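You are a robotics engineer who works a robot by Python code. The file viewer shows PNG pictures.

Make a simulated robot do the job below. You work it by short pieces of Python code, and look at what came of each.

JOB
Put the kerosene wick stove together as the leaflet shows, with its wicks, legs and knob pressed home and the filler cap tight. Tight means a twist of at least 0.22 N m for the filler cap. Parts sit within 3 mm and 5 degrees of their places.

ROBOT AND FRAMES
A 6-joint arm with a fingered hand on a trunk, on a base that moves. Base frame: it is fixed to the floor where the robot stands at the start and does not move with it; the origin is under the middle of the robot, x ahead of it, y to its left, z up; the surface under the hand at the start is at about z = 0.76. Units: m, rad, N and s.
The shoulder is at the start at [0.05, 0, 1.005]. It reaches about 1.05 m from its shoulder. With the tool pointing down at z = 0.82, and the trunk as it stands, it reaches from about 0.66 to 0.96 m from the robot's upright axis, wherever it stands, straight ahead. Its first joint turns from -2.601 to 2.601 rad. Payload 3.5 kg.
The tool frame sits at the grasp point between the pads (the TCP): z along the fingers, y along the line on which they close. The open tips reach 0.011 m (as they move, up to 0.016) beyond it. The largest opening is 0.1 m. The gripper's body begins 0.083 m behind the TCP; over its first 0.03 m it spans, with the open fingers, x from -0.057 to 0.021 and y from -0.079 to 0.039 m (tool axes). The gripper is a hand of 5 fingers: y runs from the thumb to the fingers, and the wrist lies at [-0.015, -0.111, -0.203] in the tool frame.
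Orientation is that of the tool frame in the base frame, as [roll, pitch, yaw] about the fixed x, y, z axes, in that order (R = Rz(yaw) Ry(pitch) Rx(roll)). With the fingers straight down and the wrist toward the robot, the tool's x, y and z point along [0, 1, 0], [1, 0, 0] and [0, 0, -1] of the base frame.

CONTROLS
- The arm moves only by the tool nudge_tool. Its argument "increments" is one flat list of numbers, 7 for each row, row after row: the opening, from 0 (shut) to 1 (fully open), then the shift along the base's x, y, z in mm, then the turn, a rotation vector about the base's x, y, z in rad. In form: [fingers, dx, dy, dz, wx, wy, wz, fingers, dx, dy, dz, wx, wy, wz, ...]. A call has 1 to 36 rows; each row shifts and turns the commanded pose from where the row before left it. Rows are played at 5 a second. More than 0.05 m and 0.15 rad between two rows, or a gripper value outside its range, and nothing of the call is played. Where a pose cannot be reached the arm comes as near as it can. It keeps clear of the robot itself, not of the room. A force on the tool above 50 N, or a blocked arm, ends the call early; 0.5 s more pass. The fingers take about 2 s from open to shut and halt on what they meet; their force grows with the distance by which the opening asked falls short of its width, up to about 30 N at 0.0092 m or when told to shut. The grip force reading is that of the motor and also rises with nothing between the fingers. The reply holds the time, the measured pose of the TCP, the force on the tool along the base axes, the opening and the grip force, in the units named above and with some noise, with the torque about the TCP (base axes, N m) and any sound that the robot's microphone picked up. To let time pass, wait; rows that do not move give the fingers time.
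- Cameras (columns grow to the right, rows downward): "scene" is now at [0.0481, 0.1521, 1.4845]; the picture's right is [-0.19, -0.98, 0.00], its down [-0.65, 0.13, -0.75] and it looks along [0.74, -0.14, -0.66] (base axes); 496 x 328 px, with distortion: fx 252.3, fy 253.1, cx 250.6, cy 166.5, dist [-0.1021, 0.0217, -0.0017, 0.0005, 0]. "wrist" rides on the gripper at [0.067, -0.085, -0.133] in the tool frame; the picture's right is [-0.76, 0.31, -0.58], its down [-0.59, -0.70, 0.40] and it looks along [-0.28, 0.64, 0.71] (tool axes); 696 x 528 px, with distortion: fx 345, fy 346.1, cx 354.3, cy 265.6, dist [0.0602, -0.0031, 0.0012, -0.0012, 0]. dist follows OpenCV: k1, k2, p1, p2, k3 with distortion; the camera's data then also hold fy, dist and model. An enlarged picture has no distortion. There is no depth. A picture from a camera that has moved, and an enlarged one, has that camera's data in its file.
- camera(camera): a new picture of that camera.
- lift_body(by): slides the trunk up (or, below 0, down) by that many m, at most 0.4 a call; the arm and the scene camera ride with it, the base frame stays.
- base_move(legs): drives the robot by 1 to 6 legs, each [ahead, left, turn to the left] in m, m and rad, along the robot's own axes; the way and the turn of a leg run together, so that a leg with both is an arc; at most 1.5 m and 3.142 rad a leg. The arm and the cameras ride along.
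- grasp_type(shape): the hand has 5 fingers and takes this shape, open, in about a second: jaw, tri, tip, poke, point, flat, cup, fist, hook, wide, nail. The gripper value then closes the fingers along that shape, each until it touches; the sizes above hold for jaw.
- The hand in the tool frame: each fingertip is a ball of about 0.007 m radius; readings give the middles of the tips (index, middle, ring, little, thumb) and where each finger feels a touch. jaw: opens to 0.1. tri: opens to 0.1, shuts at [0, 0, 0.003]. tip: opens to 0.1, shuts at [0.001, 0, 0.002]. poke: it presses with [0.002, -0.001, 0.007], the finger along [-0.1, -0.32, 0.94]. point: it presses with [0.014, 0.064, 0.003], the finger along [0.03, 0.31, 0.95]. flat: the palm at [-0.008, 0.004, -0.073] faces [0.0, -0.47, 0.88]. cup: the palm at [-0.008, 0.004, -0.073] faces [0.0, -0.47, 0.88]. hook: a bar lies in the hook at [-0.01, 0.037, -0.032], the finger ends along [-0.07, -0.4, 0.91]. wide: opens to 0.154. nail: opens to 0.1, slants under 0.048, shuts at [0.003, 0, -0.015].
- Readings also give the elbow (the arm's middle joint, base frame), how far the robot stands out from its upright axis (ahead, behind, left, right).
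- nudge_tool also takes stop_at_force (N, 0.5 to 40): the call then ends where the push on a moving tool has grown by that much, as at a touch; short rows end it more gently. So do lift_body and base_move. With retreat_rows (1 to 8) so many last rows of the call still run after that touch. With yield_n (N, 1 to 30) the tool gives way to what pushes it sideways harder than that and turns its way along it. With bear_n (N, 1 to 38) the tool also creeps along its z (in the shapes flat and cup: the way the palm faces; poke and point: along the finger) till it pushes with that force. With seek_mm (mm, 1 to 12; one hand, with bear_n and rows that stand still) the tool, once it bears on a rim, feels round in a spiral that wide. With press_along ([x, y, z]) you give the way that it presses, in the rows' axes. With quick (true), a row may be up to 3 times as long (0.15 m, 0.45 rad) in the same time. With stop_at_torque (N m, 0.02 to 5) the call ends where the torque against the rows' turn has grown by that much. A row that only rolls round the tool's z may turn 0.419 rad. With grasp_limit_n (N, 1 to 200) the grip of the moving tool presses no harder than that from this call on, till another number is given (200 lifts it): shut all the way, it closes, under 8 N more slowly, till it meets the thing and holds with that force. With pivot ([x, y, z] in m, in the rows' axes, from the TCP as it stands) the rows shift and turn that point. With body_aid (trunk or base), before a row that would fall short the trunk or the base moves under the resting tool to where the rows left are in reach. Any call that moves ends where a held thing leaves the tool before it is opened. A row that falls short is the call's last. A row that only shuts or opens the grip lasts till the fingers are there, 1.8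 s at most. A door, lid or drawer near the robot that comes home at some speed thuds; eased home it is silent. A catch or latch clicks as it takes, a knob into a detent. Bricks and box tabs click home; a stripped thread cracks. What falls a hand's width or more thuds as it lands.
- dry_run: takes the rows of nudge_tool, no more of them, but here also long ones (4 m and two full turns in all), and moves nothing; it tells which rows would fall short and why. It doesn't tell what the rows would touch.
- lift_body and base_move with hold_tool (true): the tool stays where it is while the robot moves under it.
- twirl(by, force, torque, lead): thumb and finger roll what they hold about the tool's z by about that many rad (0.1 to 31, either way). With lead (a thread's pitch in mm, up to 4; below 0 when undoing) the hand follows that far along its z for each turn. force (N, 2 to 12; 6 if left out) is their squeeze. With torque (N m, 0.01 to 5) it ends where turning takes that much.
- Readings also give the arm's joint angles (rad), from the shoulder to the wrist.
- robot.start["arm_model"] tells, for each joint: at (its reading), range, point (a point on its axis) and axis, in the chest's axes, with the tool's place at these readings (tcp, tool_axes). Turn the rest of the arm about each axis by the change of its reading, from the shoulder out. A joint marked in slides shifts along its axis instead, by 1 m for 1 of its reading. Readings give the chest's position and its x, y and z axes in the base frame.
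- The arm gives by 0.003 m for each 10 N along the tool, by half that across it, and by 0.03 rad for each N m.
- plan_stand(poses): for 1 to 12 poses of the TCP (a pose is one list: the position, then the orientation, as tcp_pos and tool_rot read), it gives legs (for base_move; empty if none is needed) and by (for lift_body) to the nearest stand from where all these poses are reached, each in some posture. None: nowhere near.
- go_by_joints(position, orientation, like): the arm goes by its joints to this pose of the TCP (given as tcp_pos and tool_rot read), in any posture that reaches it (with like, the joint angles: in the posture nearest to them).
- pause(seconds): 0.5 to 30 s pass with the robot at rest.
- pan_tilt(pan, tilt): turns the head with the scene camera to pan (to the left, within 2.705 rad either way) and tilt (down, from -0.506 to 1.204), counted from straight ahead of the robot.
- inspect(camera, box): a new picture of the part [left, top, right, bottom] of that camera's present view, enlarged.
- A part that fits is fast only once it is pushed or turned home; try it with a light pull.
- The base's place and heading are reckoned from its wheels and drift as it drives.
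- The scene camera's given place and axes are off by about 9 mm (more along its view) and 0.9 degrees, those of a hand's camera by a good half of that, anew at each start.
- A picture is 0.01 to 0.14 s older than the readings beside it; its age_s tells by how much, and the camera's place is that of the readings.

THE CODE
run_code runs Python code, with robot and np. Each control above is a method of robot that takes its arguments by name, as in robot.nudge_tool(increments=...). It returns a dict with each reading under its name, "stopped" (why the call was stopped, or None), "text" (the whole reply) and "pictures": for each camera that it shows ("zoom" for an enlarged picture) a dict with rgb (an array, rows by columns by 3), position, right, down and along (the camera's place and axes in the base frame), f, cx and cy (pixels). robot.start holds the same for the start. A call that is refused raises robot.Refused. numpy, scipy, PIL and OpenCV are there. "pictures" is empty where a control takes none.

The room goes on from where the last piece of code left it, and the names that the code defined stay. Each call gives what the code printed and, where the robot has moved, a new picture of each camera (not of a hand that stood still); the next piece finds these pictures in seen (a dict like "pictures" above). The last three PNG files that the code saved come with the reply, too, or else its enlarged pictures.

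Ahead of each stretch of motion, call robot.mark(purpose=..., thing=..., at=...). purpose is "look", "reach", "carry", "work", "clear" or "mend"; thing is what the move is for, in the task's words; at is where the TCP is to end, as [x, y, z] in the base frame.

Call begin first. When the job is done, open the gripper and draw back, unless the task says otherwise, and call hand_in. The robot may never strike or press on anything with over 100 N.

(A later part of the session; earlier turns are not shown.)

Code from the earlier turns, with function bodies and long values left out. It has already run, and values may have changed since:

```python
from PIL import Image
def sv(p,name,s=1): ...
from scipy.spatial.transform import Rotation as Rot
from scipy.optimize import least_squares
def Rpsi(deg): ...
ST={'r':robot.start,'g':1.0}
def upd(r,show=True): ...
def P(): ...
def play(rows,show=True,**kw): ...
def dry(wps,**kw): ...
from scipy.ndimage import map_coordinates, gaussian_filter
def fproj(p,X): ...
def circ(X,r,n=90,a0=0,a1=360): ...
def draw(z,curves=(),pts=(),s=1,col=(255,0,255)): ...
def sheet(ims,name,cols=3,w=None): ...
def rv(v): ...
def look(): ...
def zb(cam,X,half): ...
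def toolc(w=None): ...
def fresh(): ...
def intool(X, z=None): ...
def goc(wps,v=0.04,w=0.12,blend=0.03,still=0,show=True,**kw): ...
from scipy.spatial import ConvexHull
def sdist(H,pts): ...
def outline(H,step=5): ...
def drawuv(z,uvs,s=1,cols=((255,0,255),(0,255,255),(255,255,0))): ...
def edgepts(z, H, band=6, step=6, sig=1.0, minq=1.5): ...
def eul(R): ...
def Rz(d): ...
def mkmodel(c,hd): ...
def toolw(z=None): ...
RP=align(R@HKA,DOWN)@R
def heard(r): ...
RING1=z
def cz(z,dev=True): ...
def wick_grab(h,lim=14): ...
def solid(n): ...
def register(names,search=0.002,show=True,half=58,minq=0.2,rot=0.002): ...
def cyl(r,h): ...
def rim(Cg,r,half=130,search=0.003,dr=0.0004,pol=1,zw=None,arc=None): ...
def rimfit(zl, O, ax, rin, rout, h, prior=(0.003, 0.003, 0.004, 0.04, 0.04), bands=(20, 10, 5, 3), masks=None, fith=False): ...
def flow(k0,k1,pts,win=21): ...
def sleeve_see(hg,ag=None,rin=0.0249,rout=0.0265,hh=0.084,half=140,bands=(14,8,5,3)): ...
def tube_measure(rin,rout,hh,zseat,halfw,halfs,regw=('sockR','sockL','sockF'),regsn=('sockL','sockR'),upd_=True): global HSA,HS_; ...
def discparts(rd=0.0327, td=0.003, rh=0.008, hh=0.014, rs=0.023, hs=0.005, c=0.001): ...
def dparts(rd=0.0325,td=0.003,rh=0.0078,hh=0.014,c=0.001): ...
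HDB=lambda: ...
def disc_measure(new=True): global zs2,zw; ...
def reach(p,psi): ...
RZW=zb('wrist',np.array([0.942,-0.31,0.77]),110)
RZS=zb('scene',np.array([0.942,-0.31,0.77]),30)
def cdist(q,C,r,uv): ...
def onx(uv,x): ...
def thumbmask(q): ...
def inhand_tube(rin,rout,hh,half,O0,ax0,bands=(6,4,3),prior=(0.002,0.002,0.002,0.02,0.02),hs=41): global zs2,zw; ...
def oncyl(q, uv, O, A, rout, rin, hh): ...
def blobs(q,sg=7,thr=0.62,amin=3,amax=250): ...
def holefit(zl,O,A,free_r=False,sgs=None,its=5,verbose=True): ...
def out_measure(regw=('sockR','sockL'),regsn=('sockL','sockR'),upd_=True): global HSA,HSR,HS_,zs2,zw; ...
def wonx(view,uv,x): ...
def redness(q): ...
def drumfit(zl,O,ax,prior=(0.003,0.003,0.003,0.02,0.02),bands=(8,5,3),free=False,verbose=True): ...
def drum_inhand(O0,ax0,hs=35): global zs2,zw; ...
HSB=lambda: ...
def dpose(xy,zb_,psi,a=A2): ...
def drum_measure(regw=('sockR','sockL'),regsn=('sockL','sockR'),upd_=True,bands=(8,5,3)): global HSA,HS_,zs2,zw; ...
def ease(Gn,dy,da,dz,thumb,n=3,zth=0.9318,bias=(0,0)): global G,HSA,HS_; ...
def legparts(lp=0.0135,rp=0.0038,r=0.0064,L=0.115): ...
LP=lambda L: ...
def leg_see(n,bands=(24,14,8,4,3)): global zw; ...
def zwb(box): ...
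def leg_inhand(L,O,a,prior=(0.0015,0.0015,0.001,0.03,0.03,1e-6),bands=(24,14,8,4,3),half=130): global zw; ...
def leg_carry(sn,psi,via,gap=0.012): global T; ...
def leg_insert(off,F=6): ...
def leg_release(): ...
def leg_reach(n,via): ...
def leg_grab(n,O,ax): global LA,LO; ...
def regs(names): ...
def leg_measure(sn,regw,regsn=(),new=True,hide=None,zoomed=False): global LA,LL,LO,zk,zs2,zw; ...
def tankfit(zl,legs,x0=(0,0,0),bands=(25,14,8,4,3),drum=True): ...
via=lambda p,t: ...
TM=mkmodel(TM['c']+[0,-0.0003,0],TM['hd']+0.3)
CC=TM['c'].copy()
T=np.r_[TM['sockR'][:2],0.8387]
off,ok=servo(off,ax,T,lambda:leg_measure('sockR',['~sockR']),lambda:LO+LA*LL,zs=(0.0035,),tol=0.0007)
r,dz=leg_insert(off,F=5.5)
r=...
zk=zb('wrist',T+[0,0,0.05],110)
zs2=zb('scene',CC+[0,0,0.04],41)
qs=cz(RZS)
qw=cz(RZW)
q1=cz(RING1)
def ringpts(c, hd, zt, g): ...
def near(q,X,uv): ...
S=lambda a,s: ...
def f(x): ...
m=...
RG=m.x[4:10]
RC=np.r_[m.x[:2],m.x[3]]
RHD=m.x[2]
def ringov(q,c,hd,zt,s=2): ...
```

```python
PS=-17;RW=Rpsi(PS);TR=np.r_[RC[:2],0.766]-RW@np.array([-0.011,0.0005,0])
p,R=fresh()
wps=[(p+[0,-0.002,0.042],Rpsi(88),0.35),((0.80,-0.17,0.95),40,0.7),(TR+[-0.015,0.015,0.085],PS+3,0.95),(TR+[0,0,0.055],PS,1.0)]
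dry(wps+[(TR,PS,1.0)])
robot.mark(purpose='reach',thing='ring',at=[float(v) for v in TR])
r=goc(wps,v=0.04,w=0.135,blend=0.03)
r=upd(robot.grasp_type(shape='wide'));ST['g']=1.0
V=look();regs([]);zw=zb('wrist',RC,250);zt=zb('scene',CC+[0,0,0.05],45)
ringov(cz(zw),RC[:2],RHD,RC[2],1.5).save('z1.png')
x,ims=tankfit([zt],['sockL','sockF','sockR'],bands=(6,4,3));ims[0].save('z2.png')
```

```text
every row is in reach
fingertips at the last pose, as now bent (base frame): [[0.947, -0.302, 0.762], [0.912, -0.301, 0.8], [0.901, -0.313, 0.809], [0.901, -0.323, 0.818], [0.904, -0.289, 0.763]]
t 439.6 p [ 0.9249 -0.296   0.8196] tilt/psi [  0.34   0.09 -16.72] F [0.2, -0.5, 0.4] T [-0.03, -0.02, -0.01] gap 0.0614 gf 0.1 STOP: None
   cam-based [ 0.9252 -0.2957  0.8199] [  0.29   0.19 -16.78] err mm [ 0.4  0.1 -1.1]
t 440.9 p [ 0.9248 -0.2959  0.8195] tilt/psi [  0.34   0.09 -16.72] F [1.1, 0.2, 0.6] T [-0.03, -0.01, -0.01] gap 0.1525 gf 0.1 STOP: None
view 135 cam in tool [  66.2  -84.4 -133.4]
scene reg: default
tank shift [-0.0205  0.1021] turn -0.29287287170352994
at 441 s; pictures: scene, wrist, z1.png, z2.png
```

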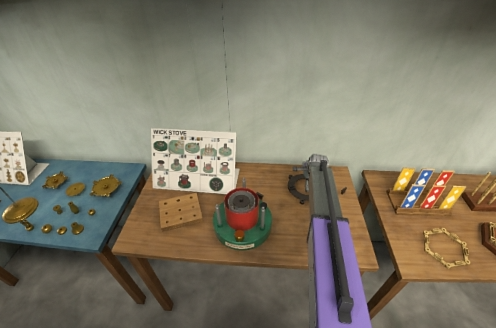

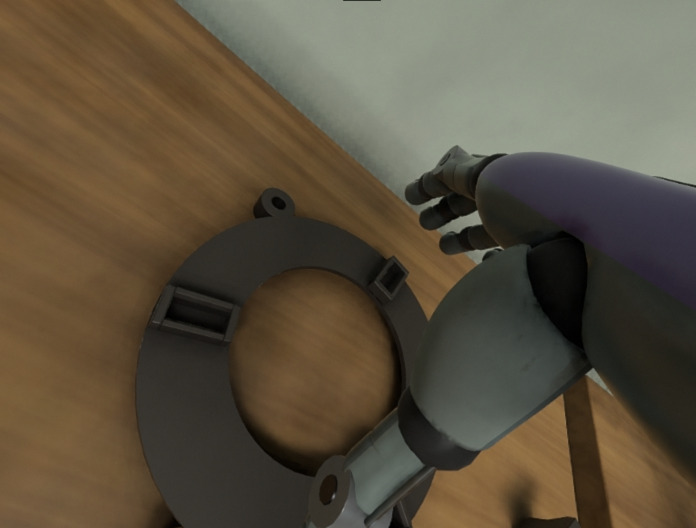

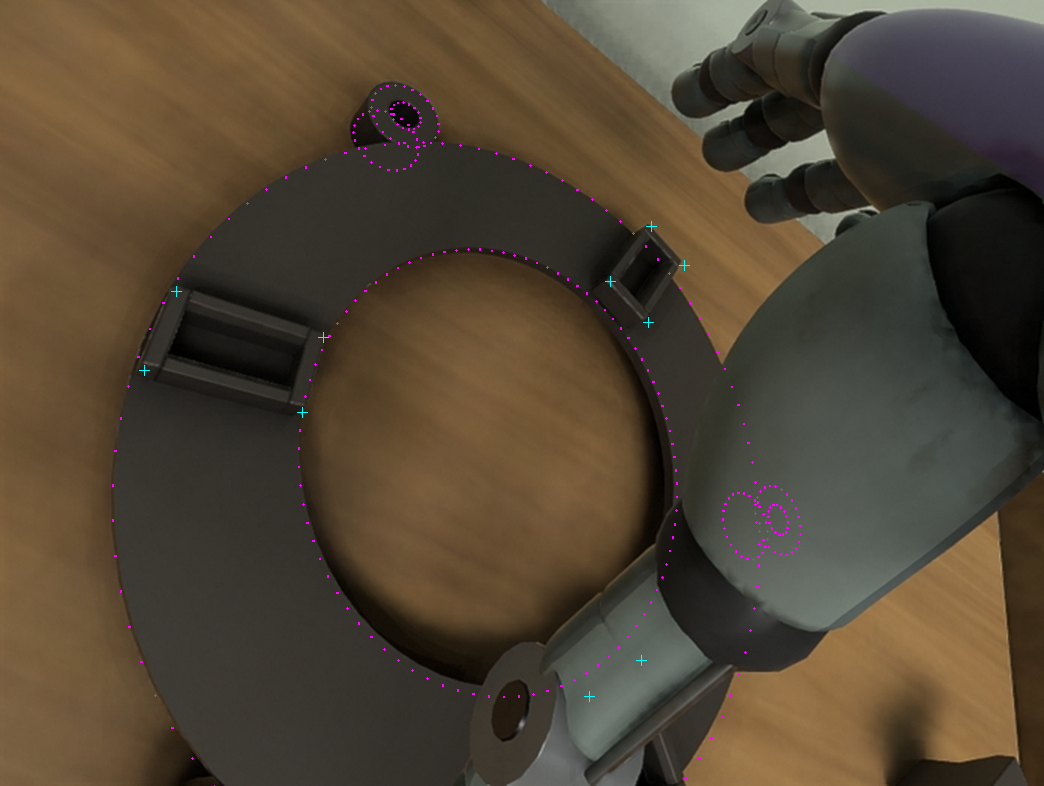

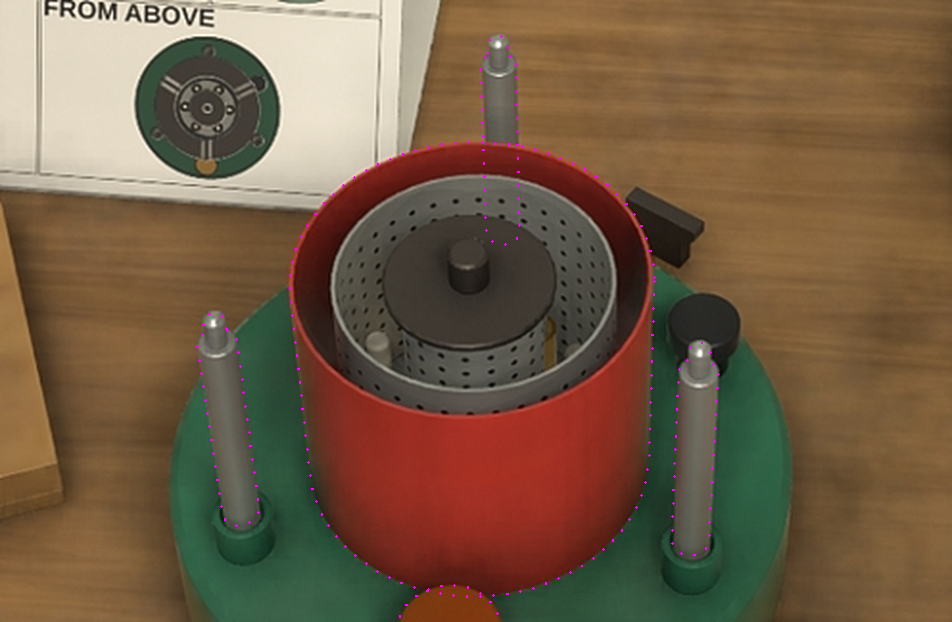

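```python
TM=mkmodel(TM['c']+[x[0],x[1],0],TM['hd']+np.degrees(x[2]));CC=TM['c'].copy()
RM=dict(Ro=0.0903,Ri=0.0558,t=0.004,re=0.0105,he=0.0144,rh=0.0046)
def Rring(hd): return Rz(hd)   # ring frame: x toward an eye, z up, origin at the centre of the top face
def ringH(q,C,A,g):
    up=A[:,2];E=[C+A@np.array([0.09925*np.cos(a),0.09925*np.sin(a),0]) for a in np.radians([0,120,240])]
    def hl(pts): uv=fproj(q,pts);return (ConvexHull(uv),uv)
    t=np.linspace(0,2*np.pi,120,endpoint=False);U=np.cos(t)[:,None]*A[:,0]+np.sin(t)[:,None]*A[:,1]
    out=[hl(np.vstack([C+U*g['Ro'],C+U*g['Ro']-up*g['t']]))]+[hl(np.vstack([e+U[::3]*g['re'],e+U[::3]*g['re']-up*g['he']])) for e in E]
    for k in range(3):
        a=np.radians(60+120*k);u=A@[np.cos(a),np.sin(a),0];v=A@[-np.sin(a),np.cos(a),0]
        out.append(hl(np.array([C+u*r_+v*s*RG[4]+up*h for r_ in RG[2:4] for s in (-1,1) for h in (0,RG[5])])))
    return out,[hl(C+U*g['Ri'])],[hl(C+U*g['Ri']-up*g['t'])],[hl(e+U[::3]*g['rh']) for e in E]
def ringfit(zl,C,A,prior=(0.003,0.003,0.003,0.02,0.02,0.02),bands=(10,6,4,3),free=False,verbose=True,masks=None):
    qs=[cz(z) for z in zl];IM=[gaussian_filter(q['rgb'].astype(float),(0.8,0.8,0)) for q in qs];x=np.zeros(11);pr=np.r_[prior,[0.001 if free else 1e-7]*5]
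    def geo(x):
        g=dict(RM)
        for k,n in enumerate(('Ro','Ri','t','re','rh')): g[n]+=x[6+k]
        return C+x[:3],rv(x[3:6])@A,g
    def nrm(H,e):
        n=np.c_[sdist(H,e+[.5,0])-sdist(H,e-[.5,0]),sdist(H,e+[0,.5])-sdist(H,e-[0,.5])];return n/(np.linalg.norm(n,axis=1)[:,None]+1e-9)
    for b in bands:
        E=[]
        for i,(q,im) in enumerate(zip(qs,IM)):
            Ho,Ht,Hb,Hh=ringH(q,*geo(x));col=lambda e:np.stack([map_coordinates(im[...,c],[e[:,1],e[:,0]],order=1,mode='nearest') for c in range(3)],1)
            isr=lambda c:(c.max(1)<95)&(c[:,0]-c[:,2]<22)&(c[:,0]-c[:,1]>-1)&(c[:,0]-c[:,1]<14)
            es=[]
            for j,H in enumerate((Ho,Ht,Hb,Hh)):
                e=edgepts(q,H,band=b if j<3 else min(b,4),step=6 if j<3 else 3,minq=1.5 if j<3 else 2.0)
                if len(e):
                    n=nrm(H,e)*(1 if j in(1,2,3) else -1);a_,b_=col(e+3*n),col(e-3*n);k=isr(a_)&(np.abs(a_-b_).sum(1)>25)
                    if j==0: k&=~isr(b_)|(b_.sum(1)>a_.sum(1)+60)
                    if j==1: k&=(sdist(Hb,e)<0.5)&(sdist(Ho[4:],e)>3)
                    if j==2: k&=(sdist(Ht,e)<-0.5)&(sdist(Ho[4:],e)>3)
                    if masks and masks[i] is not None: k&=masks[i](e)
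                    e=e[k]
                es.append(e.reshape(-1,2))
            E.append(es)
        def f(x):
            res=[]
            for q,es in zip(qs,E):
                for H,e in zip(ringH(q,*geo(x)),es):
                    if len(e): res+=list(sdist(H,e))
            return np.r_[res,x/pr*2]
        m=least_squares(f,x,loss='cauchy',f_scale=max(0.7,b/4),x_scale=pr,max_nfev=25);x=m.x
    C2,A2,g=geo(x)
    ims=[drawuv(q,[np.vstack([outline(H,8) for H in ringH(q,C2,A2,g)]),np.vstack(es)],s=1.37 if z['cam']=='wrist' else 1.92) for q,es,z in zip(qs,E,zl)]
    if verbose: print('n',[[len(e) for e in es] for es in E],'inl',int((np.abs(m.fun)<1).sum()),{k:round(v,4) for k,v in g.items()} if free else '')
    return C2,A2,ims
zw=zb('wrist',RC,290)
C,A,ims=ringfit([zw],RC,Rring(RHD),free=True);print(C,eul(A) if False else Rot.from_matrix(A).as_euler('xyz',degrees=True),intool(C,zw)*1e3)
C2,A2,ims2=ringfit([zw,RZS],C,A,free=True,bands=(5,3));print(C2,Rot.from_matrix(A2).as_euler('xyz',degrees=True))
sheet([ims[0],ims2[1]],'z1.png')
```

```text
n [[139, 39, 39, 17]] inl 235 {'Ro': np.float64(0.0902), 'Ri': np.float64(0.0554), 't': np.float64(0.0039), 're': np.float64(0.0111), 'he': 0.0144, 'rh': np.float64(0.0046)}
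[ 0.9237 -0.306   0.7758] [ 0.0247  0.2795 29.7888] [-10.5952   1.589   43.9597]
n [[139, 36, 38, 17], [119, 31, 25, 29]] inl 375 {'Ro': np.float64(0.0905), 'Ri': np.float64(0.0555), 't': np.float64(0.0039), 're': np.float64(0.011), 'he': 0.0144, 'rh': np.float64(0.0046)}
[ 0.9236 -0.3064  0.7756] [ 0.2123 -0.0081 30.0285]
at 441 s; pictures: z1.png
```

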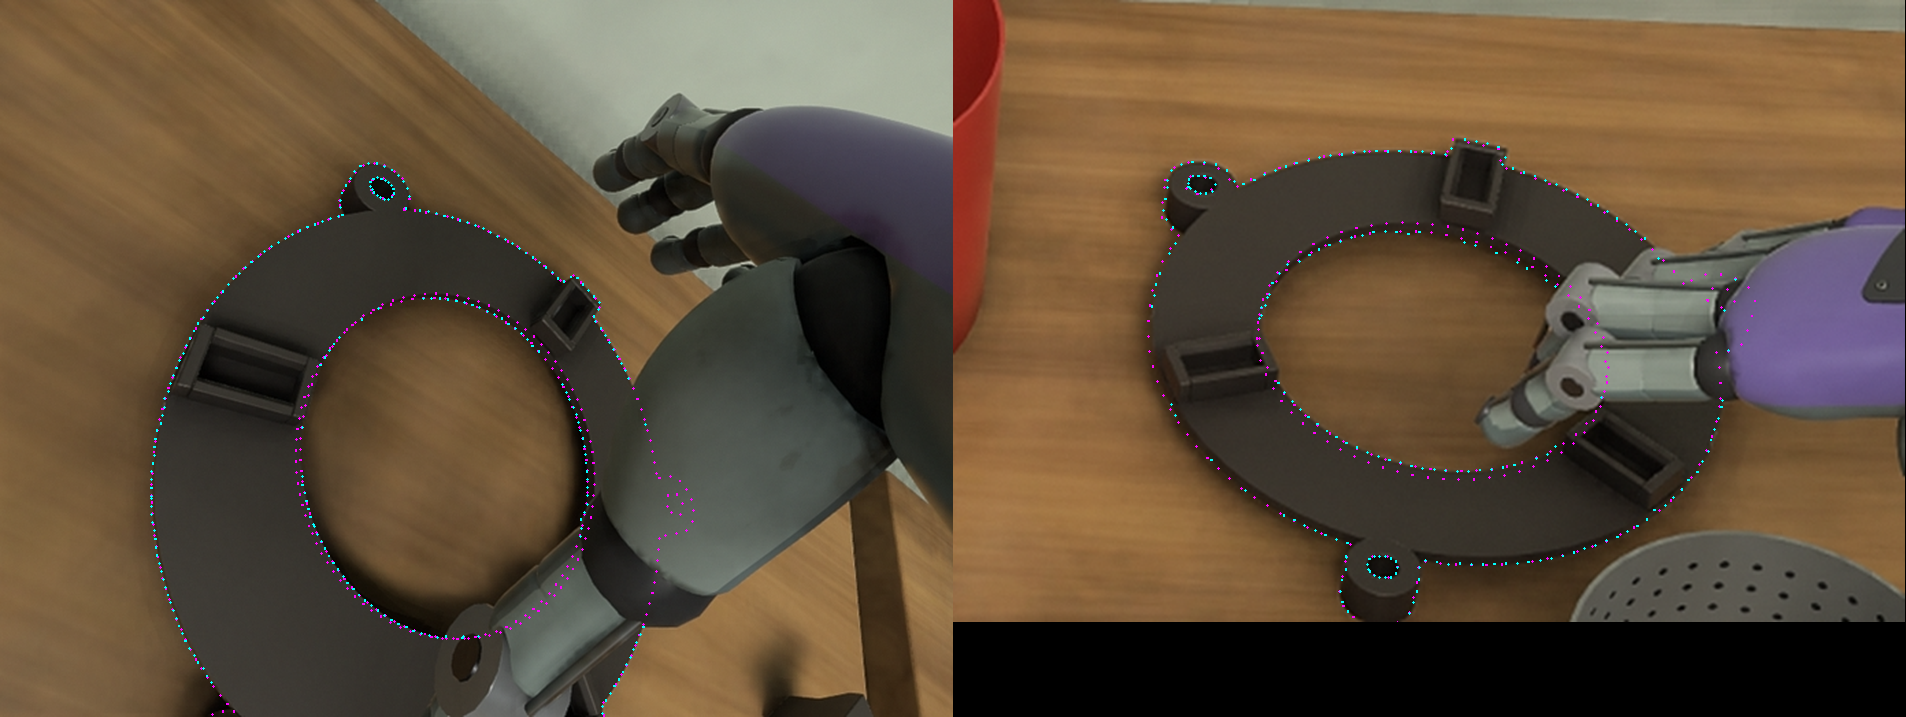

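```python
RM.update(Ro=0.0903,Ri=0.0555,re=0.011);RC,RA=C.copy(),A.copy()
p,R=toolc();d=R@np.array([0.0004,0.001,0])*1e3;G=0.42
r=play([[g,d[0]/6,d[1]/6,-dz,0,0,0] for g,dz in zip((0.85,0.7,0.55,G,G,G),(2,4,4,4,4,4))]);print(r['fingertips'])
if r['finger_gap']<0.072:
    r=play([[G,0,0,-5,0,0,0]]*4+[[G,0,0,-1.5,0,0,0]]*5,stop_at_force=2.5);print(r['fingertips'],r.get('touch'))
def ring_inhand(C0,A0,bands=(10,6,4,3),prior=(0.003,0.003,0.003,0.03,0.03,0.02)):
    global zw,RP,RQ
    zw=zb('wrist',C0,348);C,A,ims=ringfit([zw],C0,A0,bands=bands,prior=prior);p,R=toolw();RP=intool(C,zw);RQ=R.T@A
    print('in hand',(RP*1e3).round(1),'normal',(-RQ[:,2]).round(4),'world',C,Rot.from_matrix(A).as_euler('xyz',degrees=True).round(2));ims[0].save('z1.png');return C,A
V=look();C,A=ring_inhand(RC,RA)
```

```text
t 442.7 p [ 0.926  -0.2953  0.797 ] tilt/psi [  0.34   0.09 -16.72] F [0.2, -0.3, 0.6] T [-0.02, 0.01, 0.0] gap 0.0737 gf 4.9 STOP: None
[[0.0062, 0.0431, 0.0027], [-0.0103, 0.0405, 0.0038], [-0.0264, 0.0413, -0.0003], [-0.0434, 0.043, -0.0162], [0.0007, -0.0454, 0.0029]]
view 136 cam in tool [  67.9  -82.5 -133. ]
n [[108, 32, 21, 15]] inl 175 
in hand [-12.    0.1  22.3] normal [-0.0088  0.0008  1.    ] world [ 0.9254 -0.3054  0.7746] [-0.08  0.25 29.79]
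at 443 s; pictures: scene, wrist, z1.png
```

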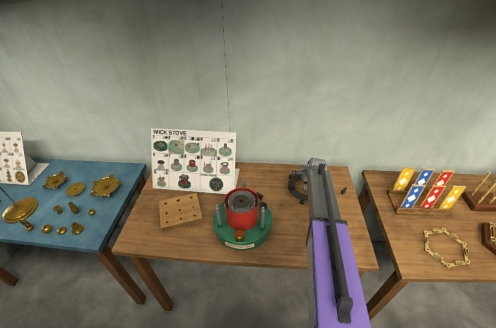

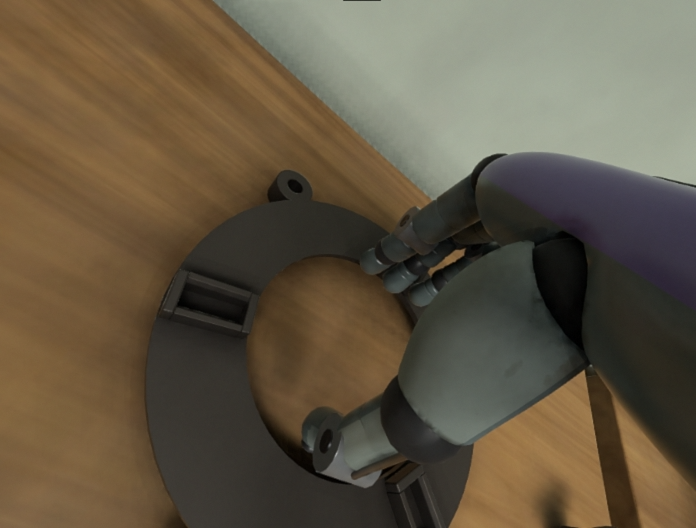

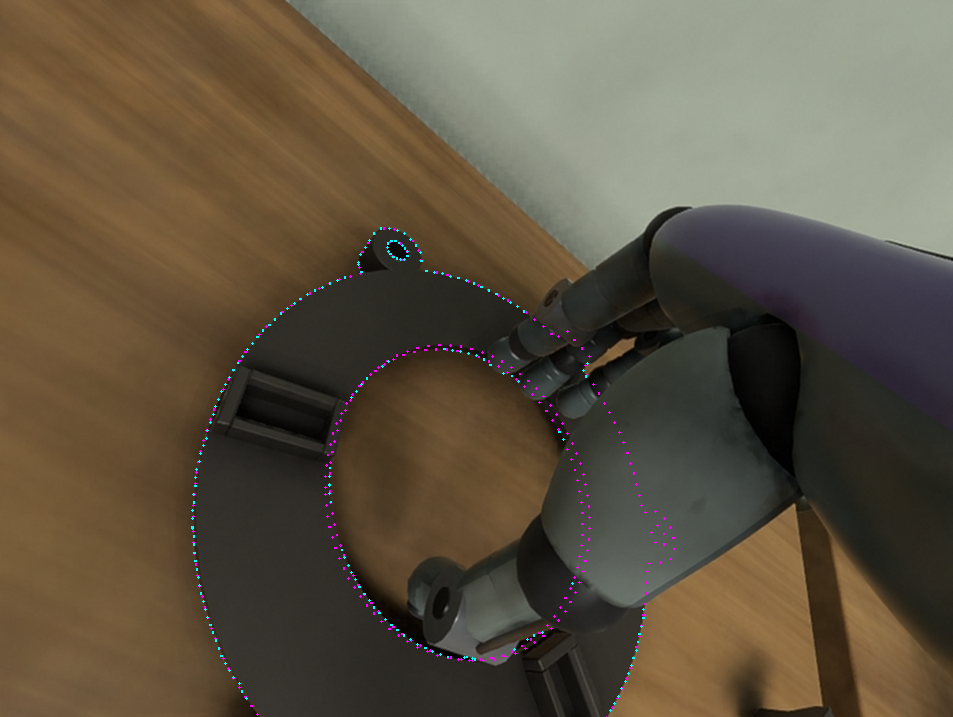

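```python
r=play([[G,0,0,-2,0,0,0]]+[[G,0,0,-5,0,0,0]]*4+[[G,0,0,-1.5,0,0,0]]*4,stop_at_force=2.5);print(r['fingertips'],r.get('touch'))
V=look();C,A=ring_inhand(C,A)
```

```text
t 445.5 p [ 0.9269 -0.2934  0.771 ] tilt/psi [  0.34   0.21 -16.72] F [0.1, -0.4, -0.2] T [0.01, 0.02, 0.02] gap 0.0677 gf 0.1 STOP: stopped in row 9: the force on the tool changed by as much as was asked; the commanded pose now lies on the row's line, as far along as the tool got
[[0.0059, 0.0394, 0.0036], [-0.0111, 0.0406, 0.0038], [-0.0264, 0.0397, 0.0001], [-0.0429, 0.0415, -0.0152], [0.0004, -0.0403, 0.0018]] None
view 137 cam in tool [  65.   -84.1 -134.4]
n [[116, 31, 15, 16]] inl 174 
in hand [-12.6   0.1  -3.3] normal [-0.0075  0.0006  1.    ] world [ 0.9239 -0.3065  0.7757] [ 0.05  0.2  29.79]
at 445 s; pictures: scene, wrist, z1.png
```

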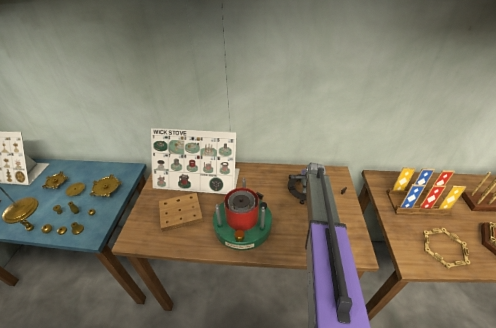

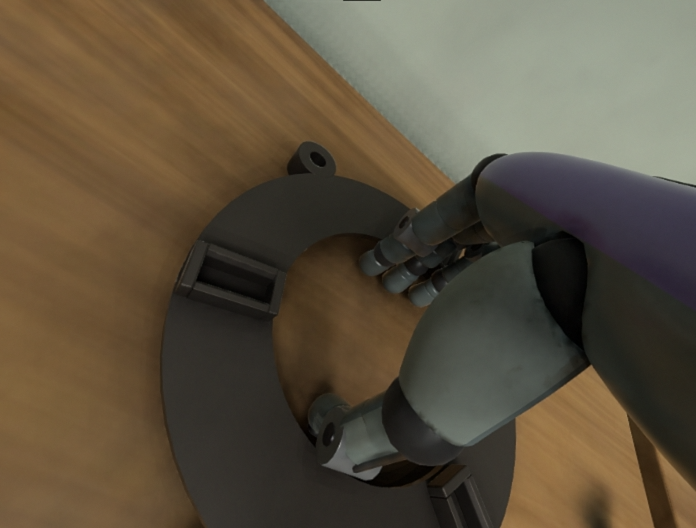

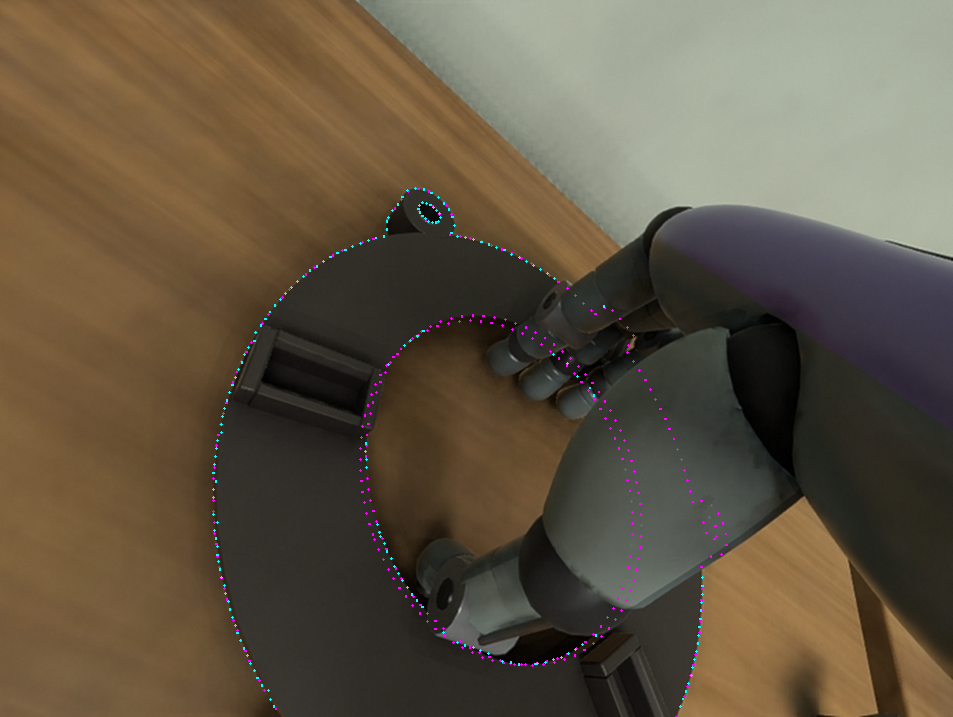

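```python
p,R=toolc();G=0.84;d=R@np.array([-0.0008,-0.012,-0.0003])*1e3;w=R@np.array([0.07,0,0])
rows=[[0.52,0,0,0,0,0,0],[0.61,*(d*0.15),*(w*0.1)]]+[[g,*(d*0.85/4),*(w*0.9/4)] for g in (0.67,0.73,0.79,G)]+[[G,0,0,0,0,0,0]]
r=play(rows);print(r['fingertips'],r.get('touch'))
V=look();C,A=ring_inhand(C,A,bands=(25,14,8,4,3),prior=(0.006,0.006,0.004,0.05,0.05,0.03))
```

```text
t 448.6 p [ 0.9158 -0.2916  0.7738] tilt/psi [  0.52   4.1  -16.8 ] F [1.1, -0.9, -0.8] T [0.09, 0.04, 0.0] gap 0.1066 gf 3.1 STOP: None
[[0.0042, 0.0609, -0.0047], [-0.0112, 0.0616, -0.0022], [-0.0237, 0.0608, -0.004], [-0.0437, 0.0675, -0.031], [-0.0029, -0.0343, 0.0046]] [[0.0066, 0.0684, -0.0057], [-0.0069, 0.069, -0.0031], [-0.0279, 0.0671, -0.0052], None, [-0.0019, -0.0428, 0.0029]]
view 138 cam in tool [  66.4  -83.  -132.5]
n [[125, 29, 14, 16]] inl 179 
in hand [-11.6  13.   -2.3] normal [-0.0104  0.0692  0.9976] world [ 0.927  -0.3065  0.7746] [-0.02  0.27 32.56]
at 449 s; pictures: scene, wrist, z1.png
```

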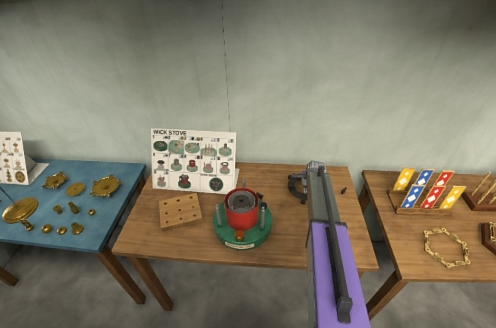

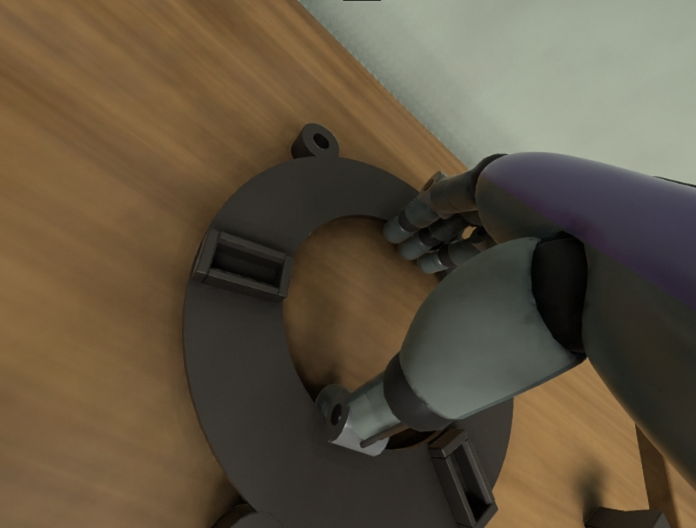

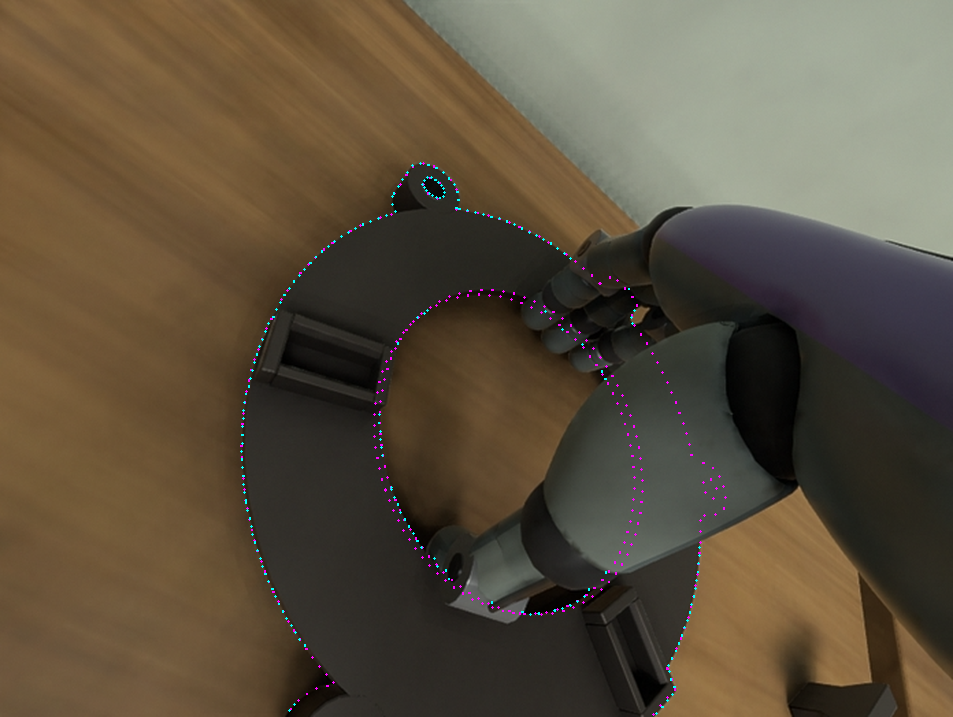

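```python
r=play([[G,0,0,-1.3,0,0,0]]*3,stop_at_force=13);print(r['fingertips'],r.get('touch'))
V=look();C,A=ring_inhand(C,A,bands=(14,8,4,3),prior=(0.006,0.006,0.004,0.05,0.05,0.03))
def hook():
    t=np.array(ST['r']['fingertips']);print('tip middles below the underside, mm',[round(float(-(x-RP)@RQ[:,2]-0.004)*1e3,1) for x in t[[0,1,2,4]]])
hook()
```

```text
t 449.5 p [ 0.9162 -0.2916  0.7735] tilt/psi [  0.29   3.64 -16.99] F [0.4, -0.8, 6.2] T [-0.1, -0.14, -0.04] gap 0.1238 gf 0.9 STOP: None
[[0.0039, 0.0606, -0.0055], [-0.01, 0.0613, -0.0018], [-0.0244, 0.0603, -0.0035], [-0.0437, 0.0675, -0.031], [-0.0019, -0.0359, 0.0049]] [[0.0073, 0.0664, -0.005], [-0.007, 0.0679, -0.0019], [-0.0281, 0.0657, -0.0048], None, [-0.003, -0.0434, 0.0027]]
view 139 cam in tool [  66.   -84.1 -133.3]
n [[120, 33, 15, 16]] inl 178 
in hand [-11.7  12.   -2.3] normal [-0.0068  0.0615  0.9981] world [ 0.9256 -0.3061  0.7753] [-0.02  0.17 32.72]
tip middles below the underside, mm [-4.3, -0.4, -2.1, 0.2]
at 450 s; pictures: scene, wrist, z1.png
```

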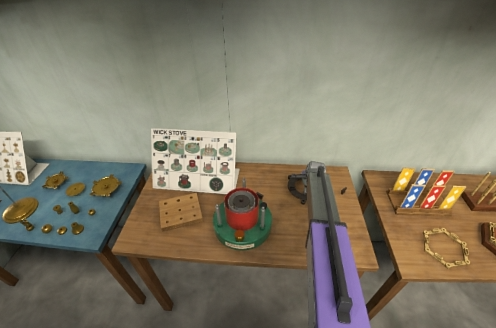

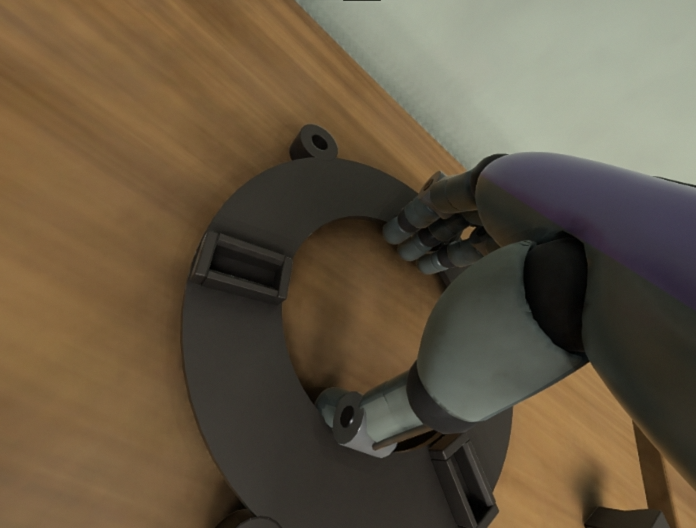

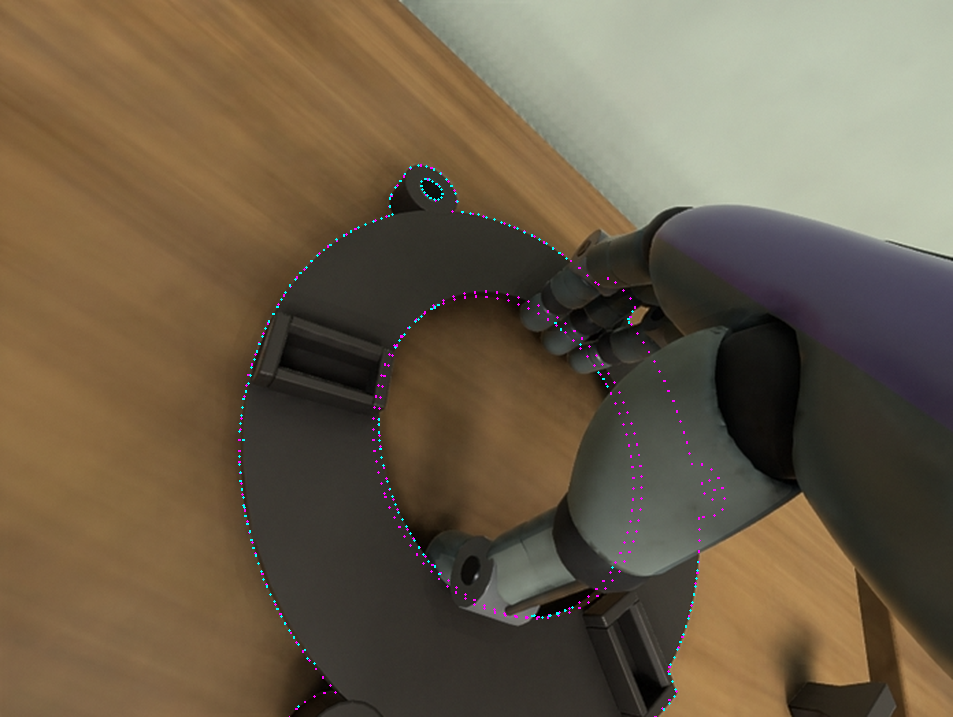

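```python
p,R=toolc();w=R@np.array([0.022,0,0])
r=play([[G,0,0,-1.2,*(w/3)]]*3+[[G,0,0,0,0,0,0]],stop_at_force=10);print(r['fingertips'],r.get('touch'))
V=look();C,A=ring_inhand(C,A,bands=(14,8,4,3),prior=(0.006,0.006,0.004,0.05,0.05,0.03));hook()
```

```text
t 450.5 p [ 0.9163 -0.293   0.7732] tilt/psi [  0.11   3.87 -16.77] F [0.0, 0.1, 14.0] T [-0.32, -0.47, -0.13] gap 0.1245 gf 0.4 STOP: None
[[0.0048, 0.0604, -0.0054], [-0.0113, 0.0615, -0.0019], [-0.0244, 0.0603, -0.0035], [-0.0437, 0.0675, -0.031], [-0.0019, -0.0359, 0.0049]] [[0.0059, 0.0671, -0.0052], [-0.0065, 0.0682, -0.0036], [-0.0282, 0.0669, -0.0048], None, [-0.0026, -0.044, 0.0018]]
view 140 cam in tool [  67.   -84.5 -132.8]
n [[118, 26, 16, 16]] inl 173 
in hand [-11.5  12.   -2.9] normal [-0.0029  0.0646  0.9979] world [ 0.9254 -0.3065  0.7751] [ 0.04  0.23 32.68]
tip middles below the underside, mm [-3.4, 0.2, -1.5, 0.6]
at 451 s; pictures: scene, wrist, z1.png
```

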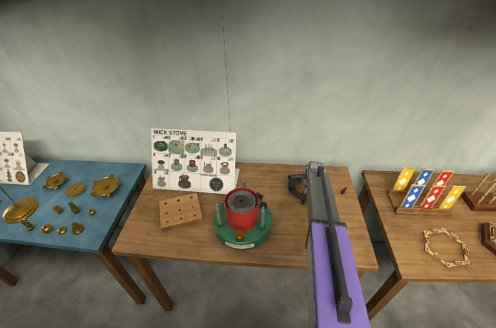

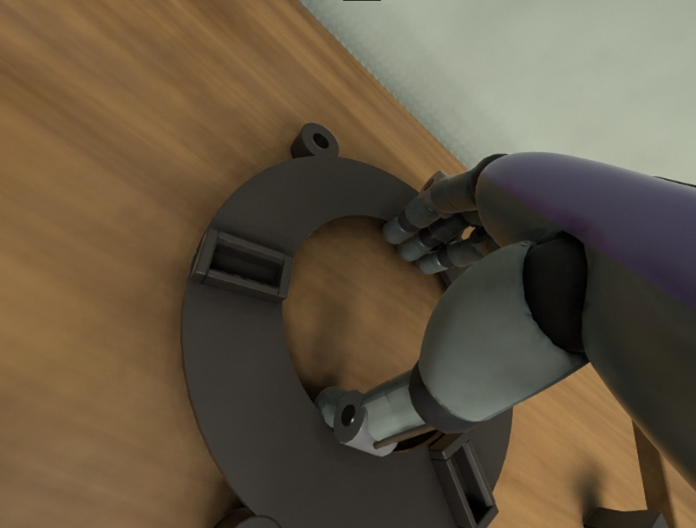

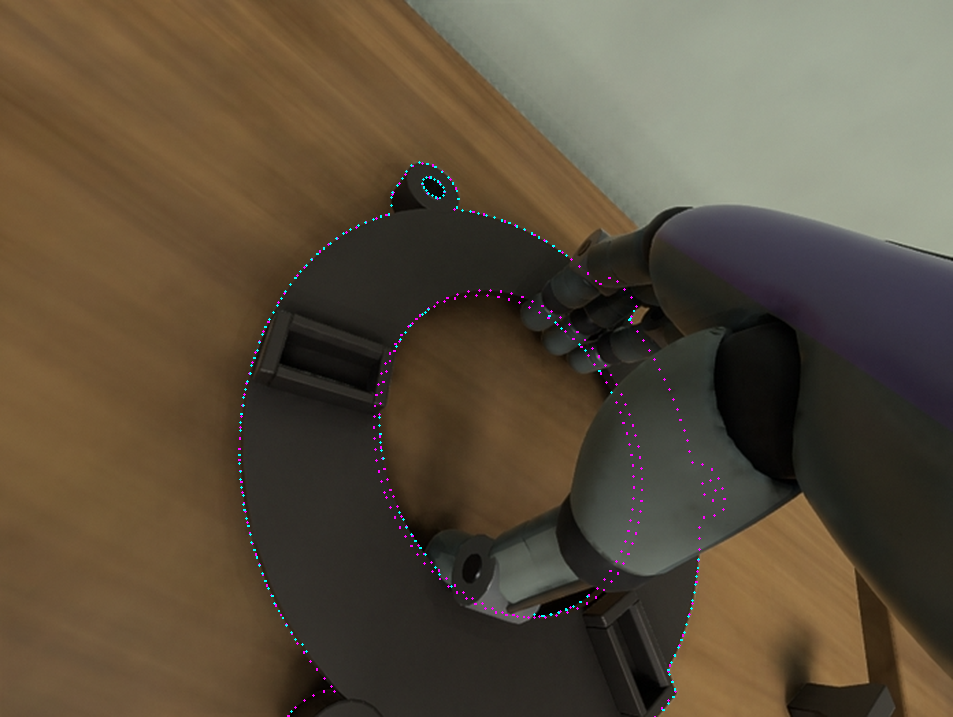

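```python
robot.mark(purpose='carry',thing='ring',at=[float(CC[0]),float(CC[1]),0.952])
p,R=toolc();w=R@np.array([-0.022,0,0])
r=play([[G,0,0,4,*(w/2)],[G,0,0,5,*(w/2)],[G,0,0,8,0,0,0],[G,0,0,10,0,0,0]]);print(r['fingertips'],r.get('touch'))
V=look();p,R=toolw();C,A=ring_inhand(p+R@RP,R@RQ,bands=(14,8,4,3),prior=(0.006,0.006,0.004,0.05,0.05,0.03));hook()
```

```text
t 452.4 p [ 0.9157 -0.2923  0.7946] tilt/psi [  0.4    4.1  -16.92] F [0.7, -0.2, -5.4] T [0.04, 0.04, 0.01] gap 0.1244 gf 0.8 STOP: None
[[0.0038, 0.0596, -0.0053], [-0.0113, 0.0615, -0.0019], [-0.0244, 0.0603, -0.0035], [-0.0437, 0.0675, -0.031], [-0.0019, -0.0359, 0.0049]] [[0.0073, 0.0669, -0.005], [-0.0077, 0.0685, -0.0035], [-0.0278, 0.0659, -0.0029], None, [-0.0013, -0.0444, 0.0027]]
view 141 cam in tool [  67.8  -84.3 -132.5]
n [[127, 30, 17, 17]] inl 183 
in hand [-11.4  11.7  -1.4] normal [0.0796 0.0562 0.9952] world [ 0.9251 -0.3051  0.795 ] [ 3.65 -3.22 32.6 ]
tip middles below the underside, mm [-4.0, -1.7, -4.4, 0.3]
at 452 s; pictures: scene, wrist, z1.png
```

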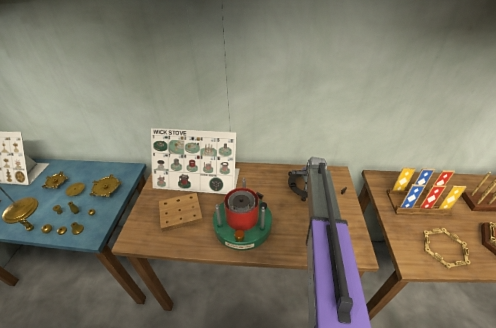

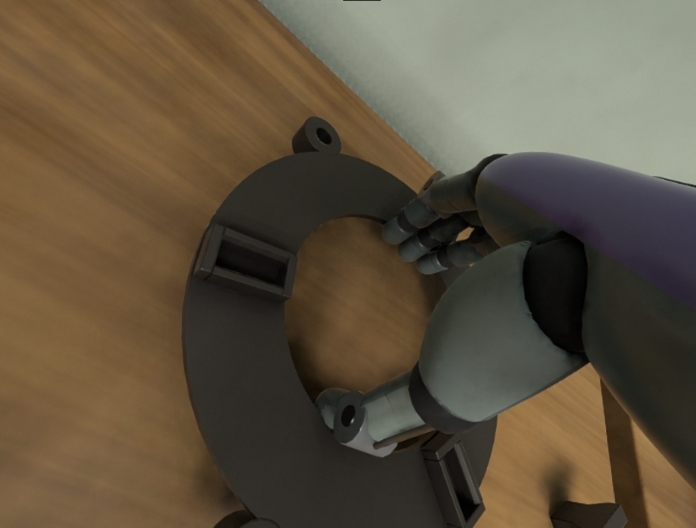

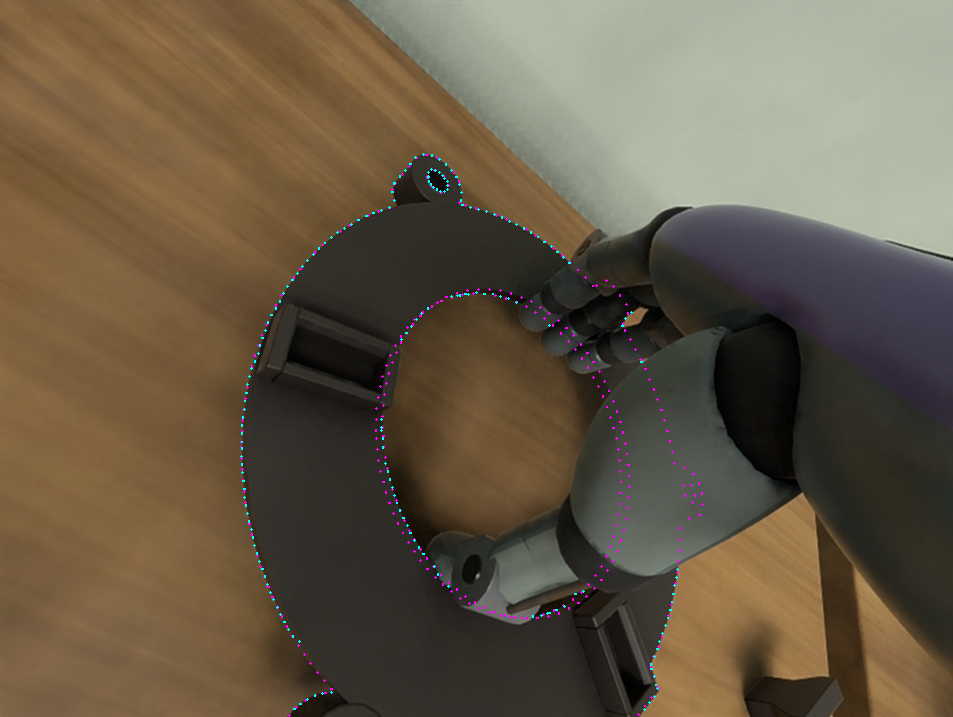

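```python
robot.mark(purpose='mend',thing='ring',at=[float(v) for v in P()+[0,0,-0.022]])
r=play([[G,0,0,-5,0,0,0]]*2+[[G,0,0,-2.5,0,0,0]]*5,stop_at_force=7.5);print(r['fingertips'],r.get('touch'))
V=look();p,R=toolw();C,A=ring_inhand(np.array([0.9254,-0.3062,0.7765]),Rring(32.6),bands=(25,14,8,4,3),prior=(0.006,0.006,0.004,0.05,0.05,0.03));hook()
```

```text
t 454.5 p [ 0.9155 -0.2913  0.7747] tilt/psi [ -0.17   3.3  -16.9 ] F [1.1, 1.0, -3.8] T [-0.09, -0.02, 0.0] gap 0.1245 gf 0.2 STOP: stopped in row 7: the force on the tool changed by as much as was asked; the commanded pose now lies on the row's line, as far along as the tool got
[[0.0038, 0.0596, -0.0053], [-0.0113, 0.0615, -0.0019], [-0.0244, 0.0603, -0.0035], [-0.0437, 0.0675, -0.031], [-0.0015, -0.0374, 0.0051]] [[0.0076, 0.0661, -0.0015], [-0.0068, 0.0671, -0.0024], [-0.0268, 0.065, -0.0022], None, [-0.0018, -0.0454, 0.0028]]
view 142 cam in tool [  66.5  -84.6 -134.2]
n [[116, 29, 16, 16]] inl 175 
in hand [-11.3  11.6  -1.2] normal [0.0034 0.0374 0.9993] world [ 0.9243 -0.3047  0.7765] [ 0.83  0.65 33.11]
tip middles below the underside, mm [-6.3, -2.9, -4.6, 0.5]
at 454 s; pictures: scene, wrist, z1.png
```

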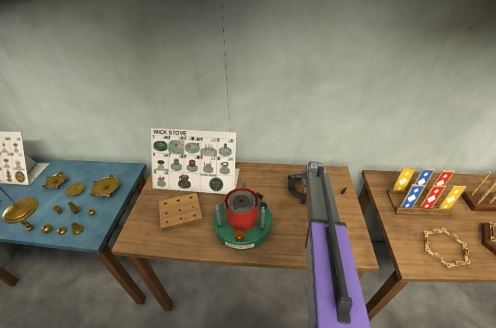

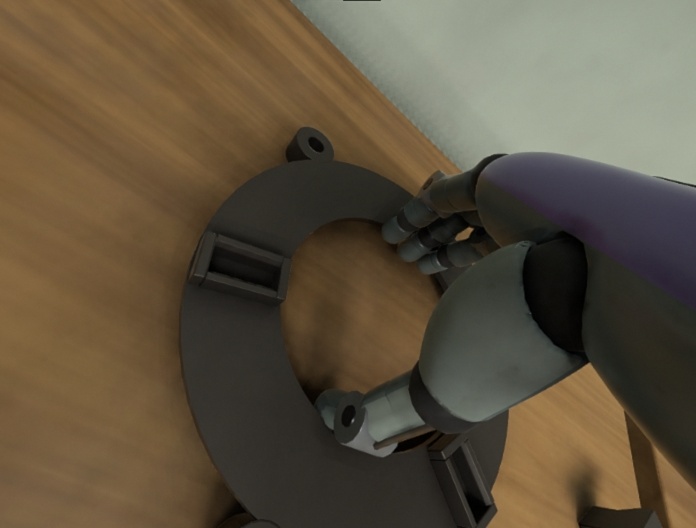

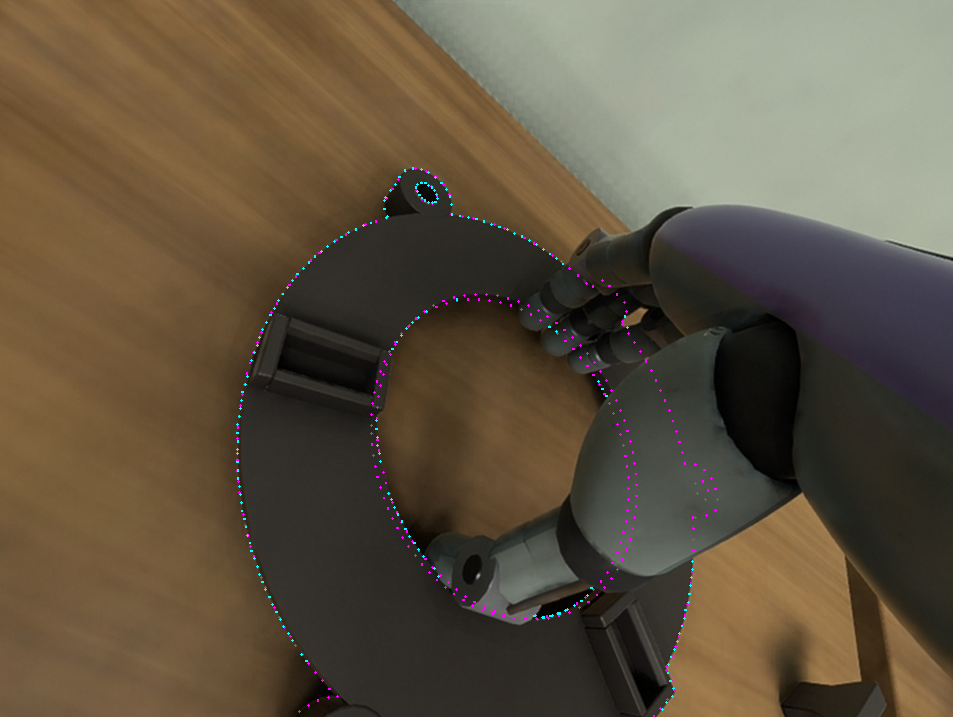

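```python
RW=Rpsi(-17)@rv([0,0.06,0]);Cw=np.array([0.9245,-0.3052,0.7755])
t=Cw-RW@np.array([-0.0113,0.001,0]);t[2]=0.7745
p,R=toolc();d=(t-p)*1e3;w=Rot.from_matrix(RW@R.T).as_rotvec();print(d,w)
r=play([[g,*(d/4),*(w/4)] for g in (0.72,0.6,0.5,0.46)]+[[0.46,0,0,0,0,0,0]]);G=0.46;print(r['fingertips'],r.get('touch'))
r=play([[G,0,0,-1.3,0,0,0]]*5,stop_at_force=3);print(r['fingertips'],r.get('touch'))
V=look();C,A=ring_inhand(Cw,Rring(33),bands=(25,14,8,4,3),prior=(0.006,0.006,0.004,0.05,0.05,0.03));hook()
```

```text
[10.3806 -3.5683 -1.4526] [ 0.0438 -0.0716 -0.0033]
t 455.6 p [ 0.9252 -0.2951  0.7729] tilt/psi [  3.61   0.78 -16.73] F [0.0, 0.3, 0.7] T [0.01, -0.01, -0.01] gap 0.0715 gf 0.0 STOP: None
[[0.0058, 0.0421, 0.0036], [-0.0111, 0.0428, 0.0041], [-0.0271, 0.0429, 0.0012], [-0.0428, 0.0426, -0.0149], [0.0004, -0.0427, 0.0026]] None
t 456.9 p [ 0.9275 -0.2945  0.7729] tilt/psi [  3.61   0.78 -16.56] F [1.0, -0.4, 1.0] T [-0.04, -0.02, 0.01] gap 0.0716 gf 0.0 STOP: stopped in row 4: the force on the tool changed by as much as was asked; the commanded pose now lies on the row's line, as far along as the tool got
[[0.0058, 0.0421, 0.0036], [-0.0111, 0.0428, 0.0041], [-0.0271, 0.0429, 0.0012], [-0.0428, 0.0426, -0.0149], [0.0004, -0.0427, 0.0026]] [None, [-0.0159, 0.0458, 0.0106], None, None, None]
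view 143 cam in tool [  66.7  -84.8 -132. ]
n [[119, 34, 15, 17]] inl 185 
in hand [-11.4  -0.9  -3.3] normal [-0.0623  0.009   0.998 ] world [ 0.9238 -0.3047  0.7749] [ 0.06  0.2  32.63]
tip middles below the underside, mm [2.2, 3.8, 1.9, 0.8]
at 457 s; pictures: scene, wrist, z1.png
```

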